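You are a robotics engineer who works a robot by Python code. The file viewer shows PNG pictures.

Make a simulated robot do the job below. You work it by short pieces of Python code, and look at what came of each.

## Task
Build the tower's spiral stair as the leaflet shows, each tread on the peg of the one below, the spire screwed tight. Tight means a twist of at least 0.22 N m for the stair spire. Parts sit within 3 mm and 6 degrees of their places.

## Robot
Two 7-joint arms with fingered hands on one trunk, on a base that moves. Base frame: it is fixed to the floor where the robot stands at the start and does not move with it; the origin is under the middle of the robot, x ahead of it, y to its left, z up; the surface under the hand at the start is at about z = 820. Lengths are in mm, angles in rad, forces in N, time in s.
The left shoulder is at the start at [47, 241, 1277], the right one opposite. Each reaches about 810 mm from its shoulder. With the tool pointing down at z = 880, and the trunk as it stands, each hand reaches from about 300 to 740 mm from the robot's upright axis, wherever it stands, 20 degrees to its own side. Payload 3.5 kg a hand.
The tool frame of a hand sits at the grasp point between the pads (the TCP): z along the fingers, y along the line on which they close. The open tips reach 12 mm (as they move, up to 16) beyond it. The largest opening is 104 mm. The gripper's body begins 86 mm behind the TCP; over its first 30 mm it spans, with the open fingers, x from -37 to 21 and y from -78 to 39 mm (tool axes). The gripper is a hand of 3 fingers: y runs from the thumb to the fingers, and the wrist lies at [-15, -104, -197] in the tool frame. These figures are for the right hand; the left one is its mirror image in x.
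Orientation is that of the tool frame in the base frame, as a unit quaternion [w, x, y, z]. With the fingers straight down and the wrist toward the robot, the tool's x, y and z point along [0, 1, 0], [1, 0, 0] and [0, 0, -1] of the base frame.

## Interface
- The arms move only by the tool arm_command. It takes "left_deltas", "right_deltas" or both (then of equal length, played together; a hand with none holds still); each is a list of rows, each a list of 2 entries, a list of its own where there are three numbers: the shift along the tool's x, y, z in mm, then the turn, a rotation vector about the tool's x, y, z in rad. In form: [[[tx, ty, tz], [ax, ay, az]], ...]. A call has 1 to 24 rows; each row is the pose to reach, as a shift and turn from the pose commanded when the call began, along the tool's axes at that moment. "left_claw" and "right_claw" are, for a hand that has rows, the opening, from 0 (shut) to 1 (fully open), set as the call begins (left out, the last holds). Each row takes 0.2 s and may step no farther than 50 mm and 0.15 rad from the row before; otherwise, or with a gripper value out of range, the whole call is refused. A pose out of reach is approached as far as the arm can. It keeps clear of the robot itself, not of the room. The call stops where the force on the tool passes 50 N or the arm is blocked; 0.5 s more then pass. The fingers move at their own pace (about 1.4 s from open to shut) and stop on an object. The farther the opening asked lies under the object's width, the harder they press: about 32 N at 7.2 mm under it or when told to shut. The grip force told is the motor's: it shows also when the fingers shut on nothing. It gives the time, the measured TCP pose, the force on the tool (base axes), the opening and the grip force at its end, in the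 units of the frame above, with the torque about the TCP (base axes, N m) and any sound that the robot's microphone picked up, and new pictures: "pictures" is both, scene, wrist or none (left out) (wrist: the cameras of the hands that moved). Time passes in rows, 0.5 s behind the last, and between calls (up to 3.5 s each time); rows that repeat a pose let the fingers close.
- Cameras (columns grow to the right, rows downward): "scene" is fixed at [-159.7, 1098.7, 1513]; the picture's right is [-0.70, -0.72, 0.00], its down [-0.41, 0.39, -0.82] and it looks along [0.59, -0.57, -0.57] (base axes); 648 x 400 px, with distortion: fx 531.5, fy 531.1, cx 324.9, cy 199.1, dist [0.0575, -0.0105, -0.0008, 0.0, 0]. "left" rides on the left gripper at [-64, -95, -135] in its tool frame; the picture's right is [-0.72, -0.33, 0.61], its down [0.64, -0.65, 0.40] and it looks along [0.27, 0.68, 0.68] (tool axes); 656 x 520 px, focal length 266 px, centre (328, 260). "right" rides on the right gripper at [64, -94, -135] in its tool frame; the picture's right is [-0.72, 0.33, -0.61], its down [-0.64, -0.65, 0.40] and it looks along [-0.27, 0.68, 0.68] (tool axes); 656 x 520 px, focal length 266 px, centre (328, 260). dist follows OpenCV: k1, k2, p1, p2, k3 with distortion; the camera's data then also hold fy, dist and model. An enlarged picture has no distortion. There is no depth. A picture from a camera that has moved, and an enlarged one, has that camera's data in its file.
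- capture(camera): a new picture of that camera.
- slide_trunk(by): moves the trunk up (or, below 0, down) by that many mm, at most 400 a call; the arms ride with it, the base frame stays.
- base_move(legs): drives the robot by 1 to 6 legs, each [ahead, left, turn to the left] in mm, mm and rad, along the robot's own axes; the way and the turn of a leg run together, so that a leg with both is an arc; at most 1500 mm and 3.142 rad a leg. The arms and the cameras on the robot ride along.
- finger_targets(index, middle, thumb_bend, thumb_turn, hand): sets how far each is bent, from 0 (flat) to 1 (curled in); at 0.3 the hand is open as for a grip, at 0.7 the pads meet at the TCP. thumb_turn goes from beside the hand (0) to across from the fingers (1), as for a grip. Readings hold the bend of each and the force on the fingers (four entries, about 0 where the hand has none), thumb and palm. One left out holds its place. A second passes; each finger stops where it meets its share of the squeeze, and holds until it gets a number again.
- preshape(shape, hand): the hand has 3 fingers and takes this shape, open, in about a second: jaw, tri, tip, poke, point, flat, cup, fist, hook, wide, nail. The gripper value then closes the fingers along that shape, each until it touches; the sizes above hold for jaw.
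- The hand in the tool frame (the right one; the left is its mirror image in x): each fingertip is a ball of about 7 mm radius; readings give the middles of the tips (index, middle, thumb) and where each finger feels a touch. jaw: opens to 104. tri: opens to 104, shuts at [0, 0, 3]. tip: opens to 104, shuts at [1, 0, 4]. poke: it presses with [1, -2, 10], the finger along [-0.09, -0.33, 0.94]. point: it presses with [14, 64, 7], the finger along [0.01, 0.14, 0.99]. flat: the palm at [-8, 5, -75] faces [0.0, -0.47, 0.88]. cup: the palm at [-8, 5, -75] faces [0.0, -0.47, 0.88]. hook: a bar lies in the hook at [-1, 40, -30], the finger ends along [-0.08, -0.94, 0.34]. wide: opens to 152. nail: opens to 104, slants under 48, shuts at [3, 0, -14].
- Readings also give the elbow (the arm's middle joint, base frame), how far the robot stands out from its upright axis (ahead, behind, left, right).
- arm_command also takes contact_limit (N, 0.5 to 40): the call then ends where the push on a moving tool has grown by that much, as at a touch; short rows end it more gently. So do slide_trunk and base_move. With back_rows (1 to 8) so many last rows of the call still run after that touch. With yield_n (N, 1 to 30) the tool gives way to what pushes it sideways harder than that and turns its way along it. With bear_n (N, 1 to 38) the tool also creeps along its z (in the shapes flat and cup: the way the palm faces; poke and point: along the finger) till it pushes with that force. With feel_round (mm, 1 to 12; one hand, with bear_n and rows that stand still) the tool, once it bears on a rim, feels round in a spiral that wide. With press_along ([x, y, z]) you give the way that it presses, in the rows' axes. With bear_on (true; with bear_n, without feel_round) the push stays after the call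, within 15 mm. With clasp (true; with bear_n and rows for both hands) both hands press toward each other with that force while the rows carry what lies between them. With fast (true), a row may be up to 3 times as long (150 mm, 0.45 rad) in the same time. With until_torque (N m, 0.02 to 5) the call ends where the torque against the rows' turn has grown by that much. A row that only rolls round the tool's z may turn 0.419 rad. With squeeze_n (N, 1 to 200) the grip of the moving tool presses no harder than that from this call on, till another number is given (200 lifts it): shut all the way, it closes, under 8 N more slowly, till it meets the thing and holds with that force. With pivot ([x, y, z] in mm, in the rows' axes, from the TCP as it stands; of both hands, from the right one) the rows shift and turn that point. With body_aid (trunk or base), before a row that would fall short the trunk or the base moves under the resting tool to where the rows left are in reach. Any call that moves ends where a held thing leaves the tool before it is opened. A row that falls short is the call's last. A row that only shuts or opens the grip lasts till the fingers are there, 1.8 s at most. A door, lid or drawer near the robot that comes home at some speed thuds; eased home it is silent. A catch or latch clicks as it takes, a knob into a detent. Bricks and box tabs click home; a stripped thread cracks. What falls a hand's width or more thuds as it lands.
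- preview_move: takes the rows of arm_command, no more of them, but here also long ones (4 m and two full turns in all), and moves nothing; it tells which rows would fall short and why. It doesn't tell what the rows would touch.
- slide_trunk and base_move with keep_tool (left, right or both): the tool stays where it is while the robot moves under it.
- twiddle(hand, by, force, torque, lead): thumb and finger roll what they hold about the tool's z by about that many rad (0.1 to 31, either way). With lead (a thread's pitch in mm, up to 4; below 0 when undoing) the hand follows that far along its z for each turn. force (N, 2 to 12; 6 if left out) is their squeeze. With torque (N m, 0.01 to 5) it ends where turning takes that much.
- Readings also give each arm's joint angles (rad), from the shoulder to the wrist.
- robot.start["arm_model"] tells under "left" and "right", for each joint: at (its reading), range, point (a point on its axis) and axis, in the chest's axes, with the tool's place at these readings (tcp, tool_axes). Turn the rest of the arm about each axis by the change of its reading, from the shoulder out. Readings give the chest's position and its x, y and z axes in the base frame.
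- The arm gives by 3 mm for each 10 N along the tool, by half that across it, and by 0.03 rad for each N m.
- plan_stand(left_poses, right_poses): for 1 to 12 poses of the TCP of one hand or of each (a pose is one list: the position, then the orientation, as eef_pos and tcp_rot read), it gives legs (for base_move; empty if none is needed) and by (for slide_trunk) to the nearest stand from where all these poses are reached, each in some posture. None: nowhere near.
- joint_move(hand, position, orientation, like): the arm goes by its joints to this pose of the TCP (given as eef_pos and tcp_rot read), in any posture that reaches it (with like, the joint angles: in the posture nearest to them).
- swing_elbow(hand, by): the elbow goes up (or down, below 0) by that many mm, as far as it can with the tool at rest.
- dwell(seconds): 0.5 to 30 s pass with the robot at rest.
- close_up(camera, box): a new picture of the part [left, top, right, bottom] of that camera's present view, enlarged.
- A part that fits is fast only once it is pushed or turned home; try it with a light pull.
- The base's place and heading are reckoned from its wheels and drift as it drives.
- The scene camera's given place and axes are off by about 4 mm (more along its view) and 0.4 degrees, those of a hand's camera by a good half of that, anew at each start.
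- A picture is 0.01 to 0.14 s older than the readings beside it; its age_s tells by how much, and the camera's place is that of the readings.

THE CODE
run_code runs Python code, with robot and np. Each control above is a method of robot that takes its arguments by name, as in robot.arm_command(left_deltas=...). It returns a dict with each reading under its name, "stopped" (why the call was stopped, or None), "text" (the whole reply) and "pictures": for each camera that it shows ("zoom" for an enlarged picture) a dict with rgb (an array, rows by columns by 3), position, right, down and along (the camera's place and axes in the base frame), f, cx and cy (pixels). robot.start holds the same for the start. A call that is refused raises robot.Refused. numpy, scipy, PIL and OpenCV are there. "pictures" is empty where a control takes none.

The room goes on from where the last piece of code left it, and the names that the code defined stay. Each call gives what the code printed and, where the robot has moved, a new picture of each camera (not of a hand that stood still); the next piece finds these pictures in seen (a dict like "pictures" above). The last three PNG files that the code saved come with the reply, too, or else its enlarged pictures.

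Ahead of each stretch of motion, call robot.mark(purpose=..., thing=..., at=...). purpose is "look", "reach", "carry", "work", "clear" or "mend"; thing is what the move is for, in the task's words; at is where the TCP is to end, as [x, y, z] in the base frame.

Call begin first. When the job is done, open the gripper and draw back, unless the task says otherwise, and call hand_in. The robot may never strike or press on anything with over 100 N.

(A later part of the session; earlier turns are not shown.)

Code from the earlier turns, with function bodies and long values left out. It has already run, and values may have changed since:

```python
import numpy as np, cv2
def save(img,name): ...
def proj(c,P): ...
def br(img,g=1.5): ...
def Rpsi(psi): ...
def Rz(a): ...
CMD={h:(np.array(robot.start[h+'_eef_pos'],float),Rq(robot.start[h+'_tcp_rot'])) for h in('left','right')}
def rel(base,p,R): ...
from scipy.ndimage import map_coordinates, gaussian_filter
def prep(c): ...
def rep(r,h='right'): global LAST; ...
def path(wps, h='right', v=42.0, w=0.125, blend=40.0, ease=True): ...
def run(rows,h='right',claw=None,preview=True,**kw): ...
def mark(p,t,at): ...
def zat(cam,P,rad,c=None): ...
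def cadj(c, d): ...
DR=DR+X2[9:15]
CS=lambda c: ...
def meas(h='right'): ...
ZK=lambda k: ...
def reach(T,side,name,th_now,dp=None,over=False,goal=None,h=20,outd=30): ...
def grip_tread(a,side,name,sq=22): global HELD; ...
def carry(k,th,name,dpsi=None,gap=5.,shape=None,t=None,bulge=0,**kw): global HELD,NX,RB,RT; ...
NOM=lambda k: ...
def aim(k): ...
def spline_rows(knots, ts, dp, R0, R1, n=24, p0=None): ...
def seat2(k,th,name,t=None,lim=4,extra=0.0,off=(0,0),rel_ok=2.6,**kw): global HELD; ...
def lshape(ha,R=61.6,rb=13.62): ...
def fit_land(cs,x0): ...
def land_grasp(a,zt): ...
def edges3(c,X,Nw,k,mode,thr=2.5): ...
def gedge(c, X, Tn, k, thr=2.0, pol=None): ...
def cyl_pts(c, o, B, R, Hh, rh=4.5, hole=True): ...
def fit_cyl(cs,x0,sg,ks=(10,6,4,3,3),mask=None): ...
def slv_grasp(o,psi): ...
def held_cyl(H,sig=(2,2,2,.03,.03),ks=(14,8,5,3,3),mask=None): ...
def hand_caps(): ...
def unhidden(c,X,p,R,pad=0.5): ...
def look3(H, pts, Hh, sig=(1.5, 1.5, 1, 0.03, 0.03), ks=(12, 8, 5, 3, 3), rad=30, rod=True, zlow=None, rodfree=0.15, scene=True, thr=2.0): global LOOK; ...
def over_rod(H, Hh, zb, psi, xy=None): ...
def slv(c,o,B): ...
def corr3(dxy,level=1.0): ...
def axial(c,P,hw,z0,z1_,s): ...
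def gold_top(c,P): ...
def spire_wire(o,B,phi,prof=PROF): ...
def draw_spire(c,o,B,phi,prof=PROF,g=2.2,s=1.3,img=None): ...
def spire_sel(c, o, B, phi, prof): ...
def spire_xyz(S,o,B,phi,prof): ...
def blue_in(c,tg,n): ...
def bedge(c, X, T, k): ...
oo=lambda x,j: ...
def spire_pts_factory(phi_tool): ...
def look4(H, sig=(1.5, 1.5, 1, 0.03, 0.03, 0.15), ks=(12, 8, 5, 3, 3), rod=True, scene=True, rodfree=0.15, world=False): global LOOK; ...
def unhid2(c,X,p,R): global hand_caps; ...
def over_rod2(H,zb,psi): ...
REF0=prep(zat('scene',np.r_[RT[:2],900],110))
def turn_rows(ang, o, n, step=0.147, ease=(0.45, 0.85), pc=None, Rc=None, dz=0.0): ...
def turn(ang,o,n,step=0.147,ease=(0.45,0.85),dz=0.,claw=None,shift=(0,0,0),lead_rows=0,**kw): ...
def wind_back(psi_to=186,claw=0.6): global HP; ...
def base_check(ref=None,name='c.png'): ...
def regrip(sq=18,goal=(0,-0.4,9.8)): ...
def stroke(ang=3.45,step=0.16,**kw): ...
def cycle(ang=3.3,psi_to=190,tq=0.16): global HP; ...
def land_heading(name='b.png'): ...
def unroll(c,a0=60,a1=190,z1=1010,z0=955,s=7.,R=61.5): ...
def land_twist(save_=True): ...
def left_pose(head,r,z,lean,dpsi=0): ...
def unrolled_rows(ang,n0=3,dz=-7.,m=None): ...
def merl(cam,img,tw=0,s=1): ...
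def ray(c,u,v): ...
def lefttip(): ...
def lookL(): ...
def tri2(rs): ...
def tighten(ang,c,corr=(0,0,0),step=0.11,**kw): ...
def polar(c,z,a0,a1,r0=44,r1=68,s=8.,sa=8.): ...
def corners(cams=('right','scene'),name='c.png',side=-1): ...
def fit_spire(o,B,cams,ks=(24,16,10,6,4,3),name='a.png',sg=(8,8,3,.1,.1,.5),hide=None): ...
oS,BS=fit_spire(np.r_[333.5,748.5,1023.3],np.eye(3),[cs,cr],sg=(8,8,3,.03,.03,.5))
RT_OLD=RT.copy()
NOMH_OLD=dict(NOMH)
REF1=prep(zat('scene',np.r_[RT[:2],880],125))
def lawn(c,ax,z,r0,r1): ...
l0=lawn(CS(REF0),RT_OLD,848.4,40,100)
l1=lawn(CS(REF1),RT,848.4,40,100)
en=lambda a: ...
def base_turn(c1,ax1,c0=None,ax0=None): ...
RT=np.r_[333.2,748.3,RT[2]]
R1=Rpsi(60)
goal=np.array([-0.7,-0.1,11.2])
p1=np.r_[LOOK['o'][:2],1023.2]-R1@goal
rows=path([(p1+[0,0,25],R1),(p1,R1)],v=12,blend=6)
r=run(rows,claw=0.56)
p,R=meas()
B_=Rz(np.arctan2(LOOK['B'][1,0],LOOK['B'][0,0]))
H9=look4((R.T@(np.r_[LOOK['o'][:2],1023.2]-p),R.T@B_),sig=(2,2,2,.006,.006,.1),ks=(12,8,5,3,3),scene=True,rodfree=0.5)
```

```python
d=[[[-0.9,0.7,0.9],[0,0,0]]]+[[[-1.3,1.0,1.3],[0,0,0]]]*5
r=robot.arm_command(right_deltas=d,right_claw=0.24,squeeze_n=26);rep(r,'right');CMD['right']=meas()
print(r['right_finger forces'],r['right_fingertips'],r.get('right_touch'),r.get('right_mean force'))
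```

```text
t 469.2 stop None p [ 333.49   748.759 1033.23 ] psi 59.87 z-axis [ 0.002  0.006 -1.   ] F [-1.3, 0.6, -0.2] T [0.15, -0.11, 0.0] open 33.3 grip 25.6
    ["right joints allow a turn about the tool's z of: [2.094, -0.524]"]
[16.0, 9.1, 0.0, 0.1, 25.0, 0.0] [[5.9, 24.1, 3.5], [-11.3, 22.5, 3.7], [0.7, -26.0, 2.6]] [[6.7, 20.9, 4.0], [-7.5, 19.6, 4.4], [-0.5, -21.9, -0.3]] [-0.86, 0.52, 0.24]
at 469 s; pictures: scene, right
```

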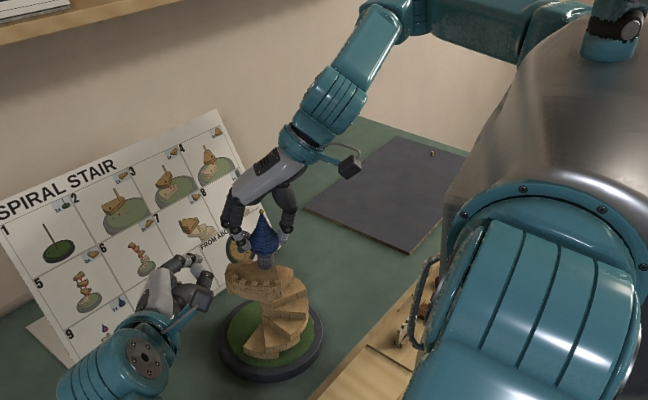

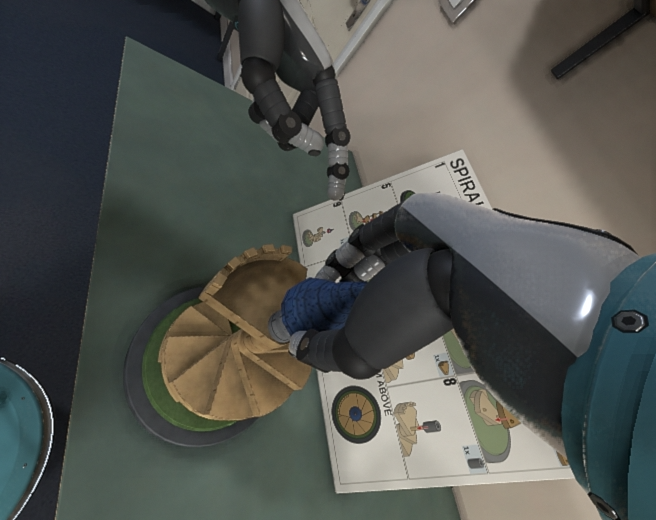

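```python
mark('work','stair spire (test and finish its twist)',meas()[0]-[0,0,1.5])
c=np.array([-0.6,-0.5,0]);angs=[0,0,0.03,0.075,0.12,0.165,0.21,0.255,0.30];zs=[1.8,3.3]+[3.6]*7
d=[[[float(v_) for v_ in (c-Rz(a)@c+[0,0,z])],[0,0,a]] for a,z in zip(angs,zs)]
r=robot.arm_command(right_deltas=d,until_torque=0.30);rep(r,'right');CMD['right']=meas()
print(r['right_finger forces'],r['right_fingertips'],r.get('right_touch'))
REF2=prep(zat('scene',np.r_[RT[:2],880],125));base_turn(REF2,RT)
corners(('right','scene'),name='c.png')
p,R=meas();H10=look4((H9[0]+[1.3,-1.3,-3],H9[1]),sig=(1.5,1.5,1.5,.006,.006,.15),ks=(12,8,5,3,3),scene=True,rodfree=0.5);print(LOOK['o'],LOOK['pt'])
```

```text
t 471.9 stop stopped in row 9 (right hand): the torque grew by the amount asked; the commanded pose is now the measured one p [ 332.664  748.271 1033.044] psi 46.34 z-axis [-0.001  0.01  -1.   ] F [0.2, -0.4, 0.5] T [0.15, -0.01, 0.35] open 31.3 grip 25.9
    ["right joints allow a turn about the tool's z of: [1.92, -3.84]", 'stopped in row 9 (right hand): the torque grew by the amount asked; the commanded pose is now the measured one']
[18.1, 7.1, 0.1, 0.1, 25.1, 0.0] [[8.1, 23.0, 4.2], [-10.7, 22.7, 3.6], [-4.0, -25.0, 1.8]] [[7.1, 18.8, 2.8], [-8.0, 18.8, 4.6], [-2.6, -19.8, 0.1]]
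base turn [(np.float64(-14.0), np.float64(0.56)), (np.float64(-13.75), np.float64(0.67))]
in hand [-0.967 -0.54   9.225] cam [-0.81  -0.616  0.034] rod [-0.475  0.373 -0.939  0.092] n [50, 60, 28, 33, 6] med 0.11
BOTTOM-rod [-0.316  0.207] sd [0.688 0.375 0.374] bottom z 1023.70 tilt [ 0.056 -0.09 ] phase 19.0 axis at tips [ -0.672  -0.196 -29.773]
[ 332.409  748.88  1023.697] [ 332.082  749.816 1032.935]
at 472 s; pictures: scene, right, c.png, a.png
```

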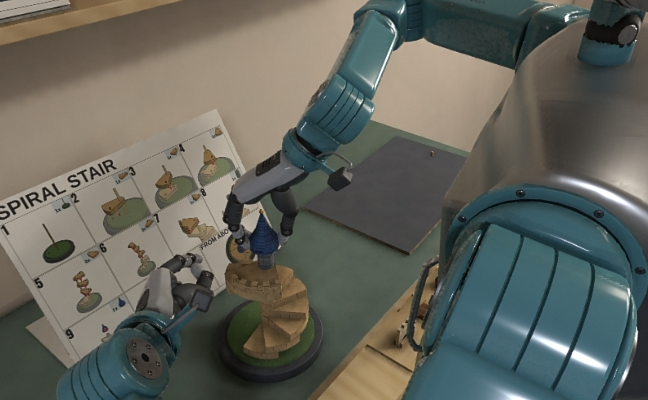

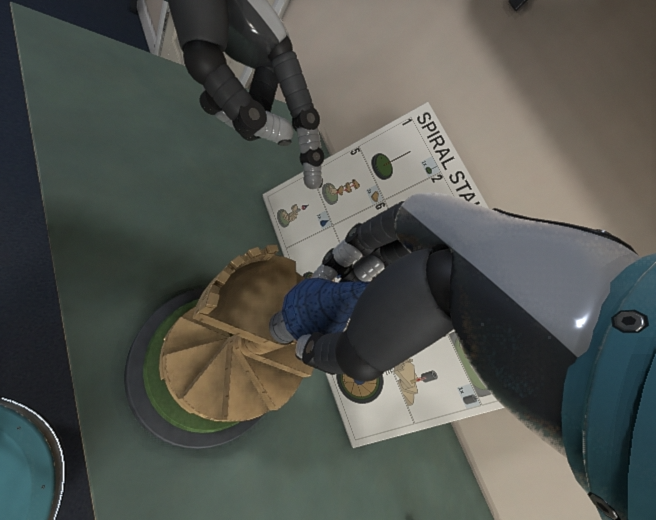

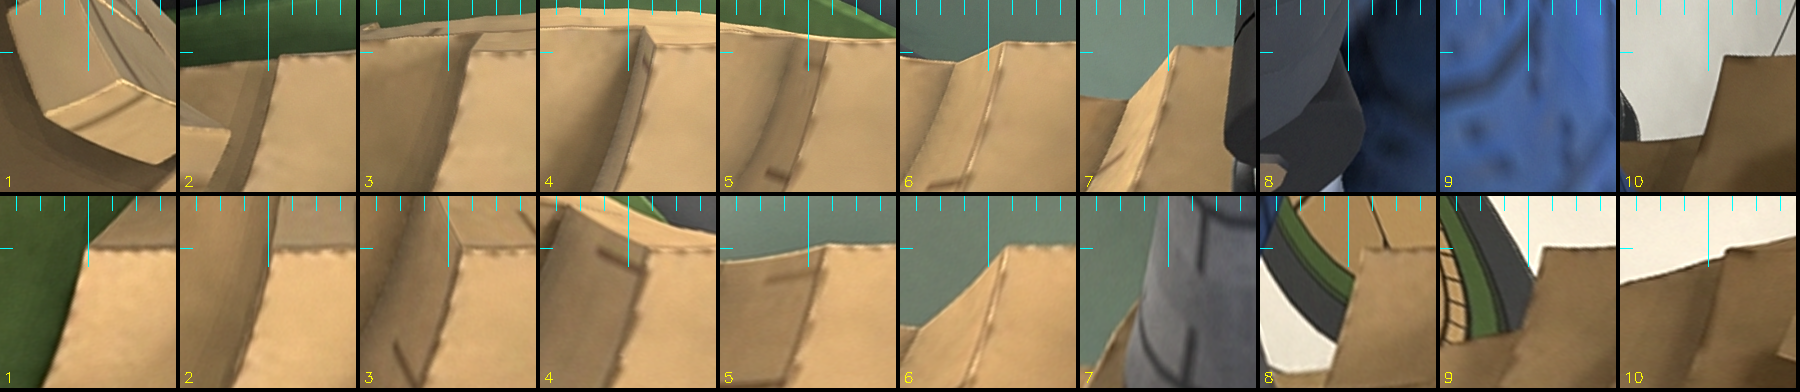

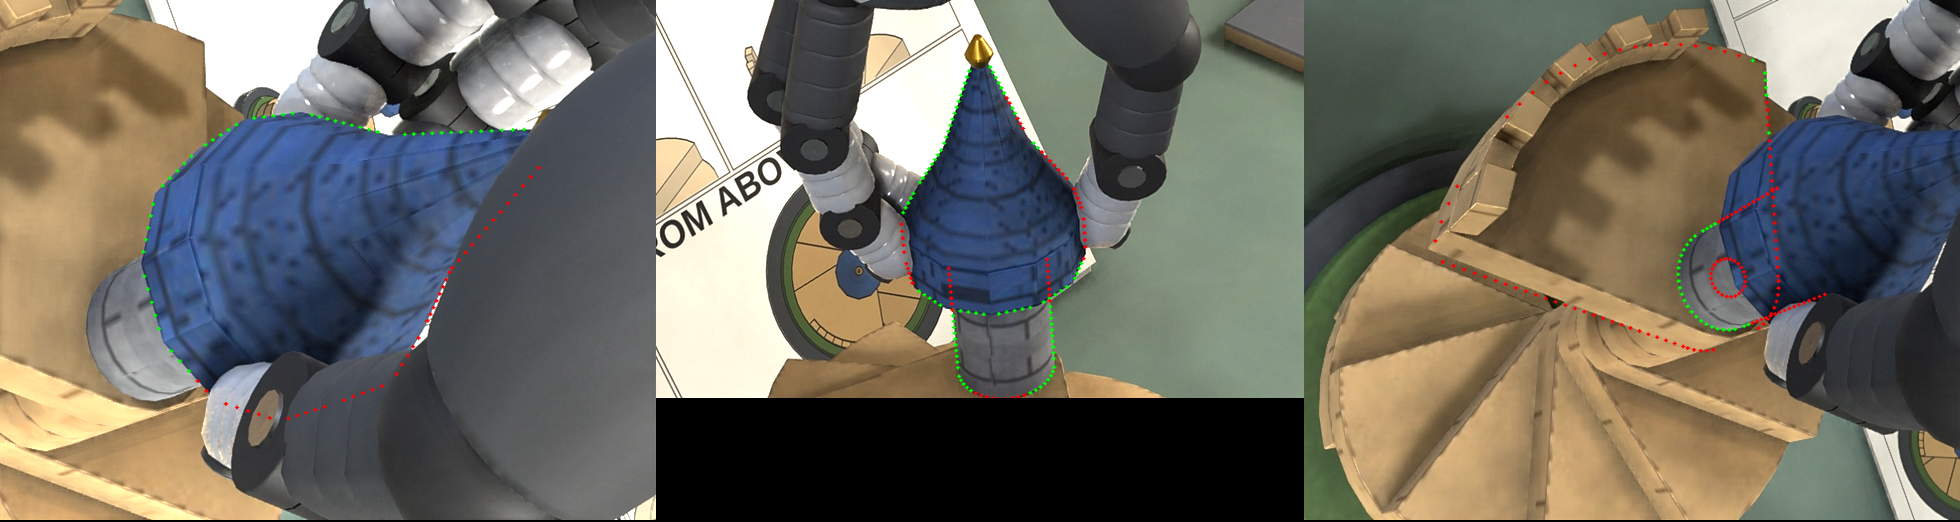

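```python
CMD['right']=meas();CMD['left']=meas('left');pr,Rr_=CMD['right'];pl,Rl_=CMD['left']
rowsR=[(pr,Rr_),(pr,Rr_)]+path([(pr+[0,0,88],Rr_),(pr+[-25,-75,135],Rr_)],v=22,blend=14)
n=len(rowsR)-2;tt=np.cumsum(np.r_[0.5,np.ones(n-2),0.4]);tt=np.r_[0,0,tt/tt[-1]]
vL=np.array([-45,105,45.])
dR=[rel(CMD['right'],*q) for q in rowsR];dL=[rel(CMD['left'],pl+vL*t_,Rl_) for t_ in tt]
t=robot.preview_move(left_deltas=dL,right_deltas=dR)['text'];print(len(dR),t)
if t.startswith('every row'):
    mark('clear','stair spire',rowsR[-1][0])
    r=robot.arm_command(left_deltas=dL,right_deltas=dR,right_claw=0.75);rep(r,'right');rep(r,'left')
    if not r['stopped']:
        r=robot.preshape(shape='jaw',hand='left');rep(r,'left')
REF3=prep(zat('scene',np.r_[RT[:2],880],125));base_turn(REF3,RT)
corners(('right','scene'),name='c.png')
X0_=np.r_[RT[:2],1055];cs=CS(prep(zat('scene',X0_,45)));cr=cadj(prep(zat('right',X0_,45)),DR)
oS,BS=fit_spire(np.r_[RT[:2],1023.2],np.eye(3),[cs,cr],sg=(8,8,3,.03,.03,.5))
save(np.hstack([np.pad(br(zat('scene',np.r_[RT[:2],955],175)['rgb'],1.5),((0,122),(0,0),(0,0)))[:520],br(zat('left',np.r_[RT[:2],960],150)['rgb'],1.4)]),'b.png')
```

```text
12 every row is in reach
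left fingertips at the last pose, as now bent (base frame): [[303.0, 952.0, 1089.0], [233.0, 1013.0, 1099.0], [270.0, 972.0, 1106.0]]
right fingertips at the last pose, as now bent (base frame): [[317.0, 696.0, 1163.0], [330.0, 682.0, 1163.0], [293.0, 653.0, 1165.0]]
t 476.5 stop None p [ 305.895  673.999 1165.631] psi 45.82 z-axis [-0.002  0.009 -1.   ] F [0.0, 0.2, 0.9] T [0.01, -0.02, 0.02] open 75.4 grip 0.1
    ["left joints allow a turn about the tool's z of: [2.793, -3.316]", "right joints allow a turn about the tool's z of: [2.618, -4.014]"]
t 476.5 stop None p [ 240.4  959.7 1073.5] psi -0.56 z-axis [ 0.033 -0.816 -0.577] F [0.1, 1.1, 0.0] T [-0.05, 0.01, -0.03] open 0.0 grip 0.0
    ["left joints allow a turn about the tool's z of: [2.793, -3.316]", "right joints allow a turn about the tool's z of: [2.618, -4.014]"]
t 477.4 stop None p [ 240.5  959.6 1073.5] psi -0.56 z-axis [ 0.033 -0.816 -0.577] F [-0.4, -0.1, -0.1] T [0.02, 0.05, 0.03] open 94.5 grip 0.0
base turn [(np.float64(-14.0), np.float64(0.58)), (np.float64(-13.75), np.float64(0.67))]
spire bottom [ 333.036  747.992 1022.355] tilt [0.379 0.   ] phase 19.8 med 0.82 [92, 90]
at 478 s; pictures: scene, right, left, c.png, a.png, b.png
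```

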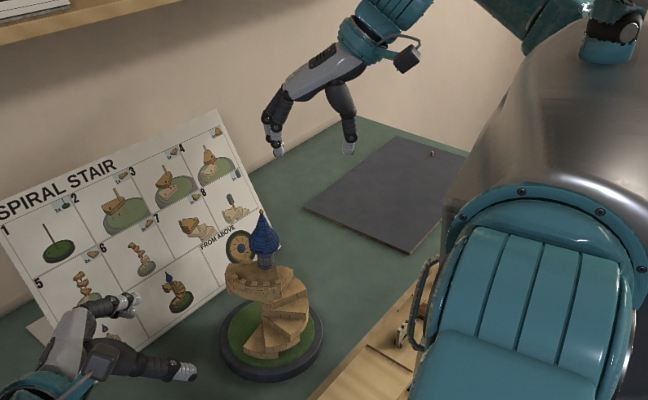

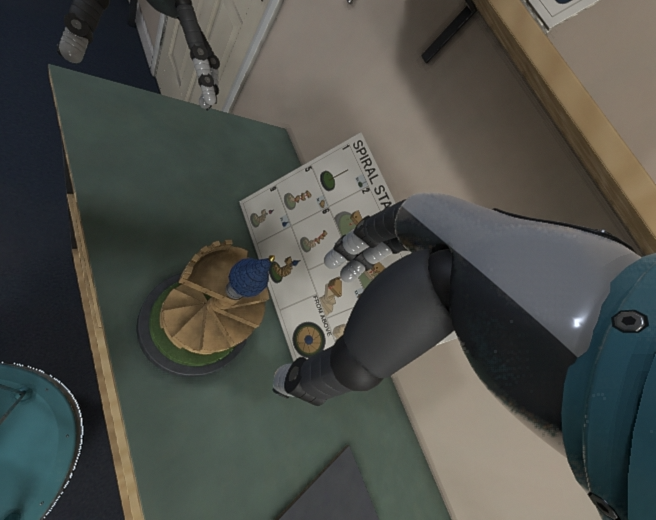

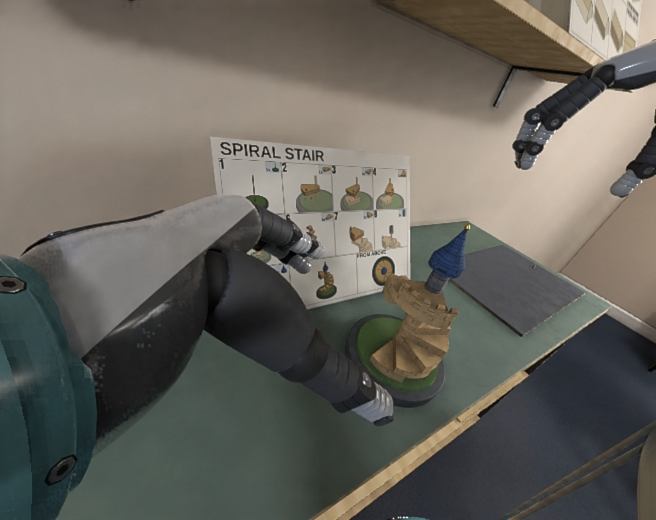

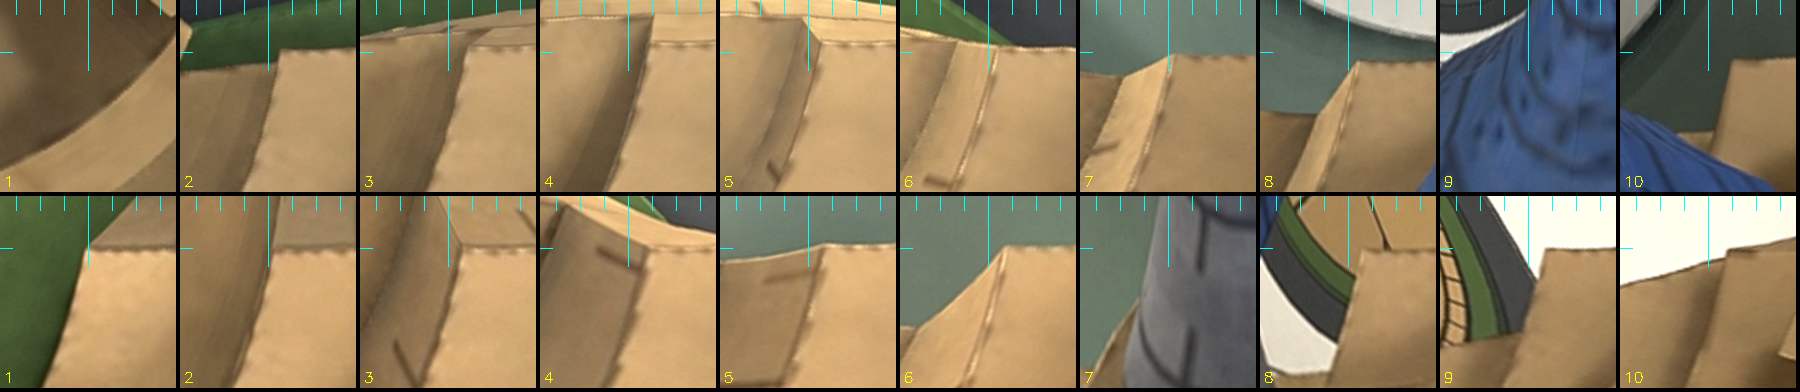

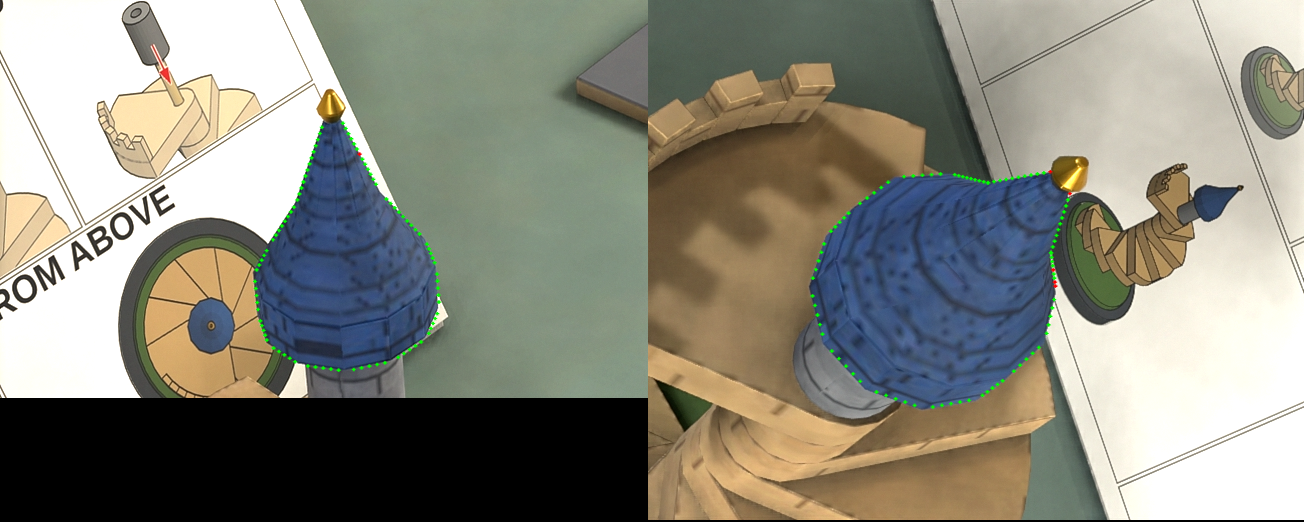

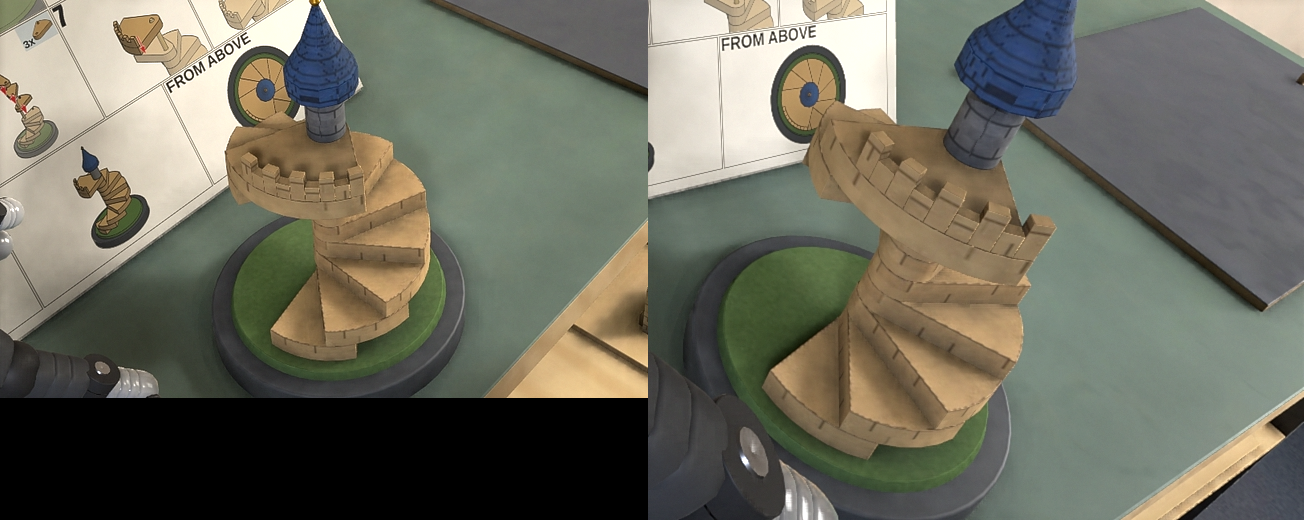

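Request:
hand_in()

```text
Handed in.
```

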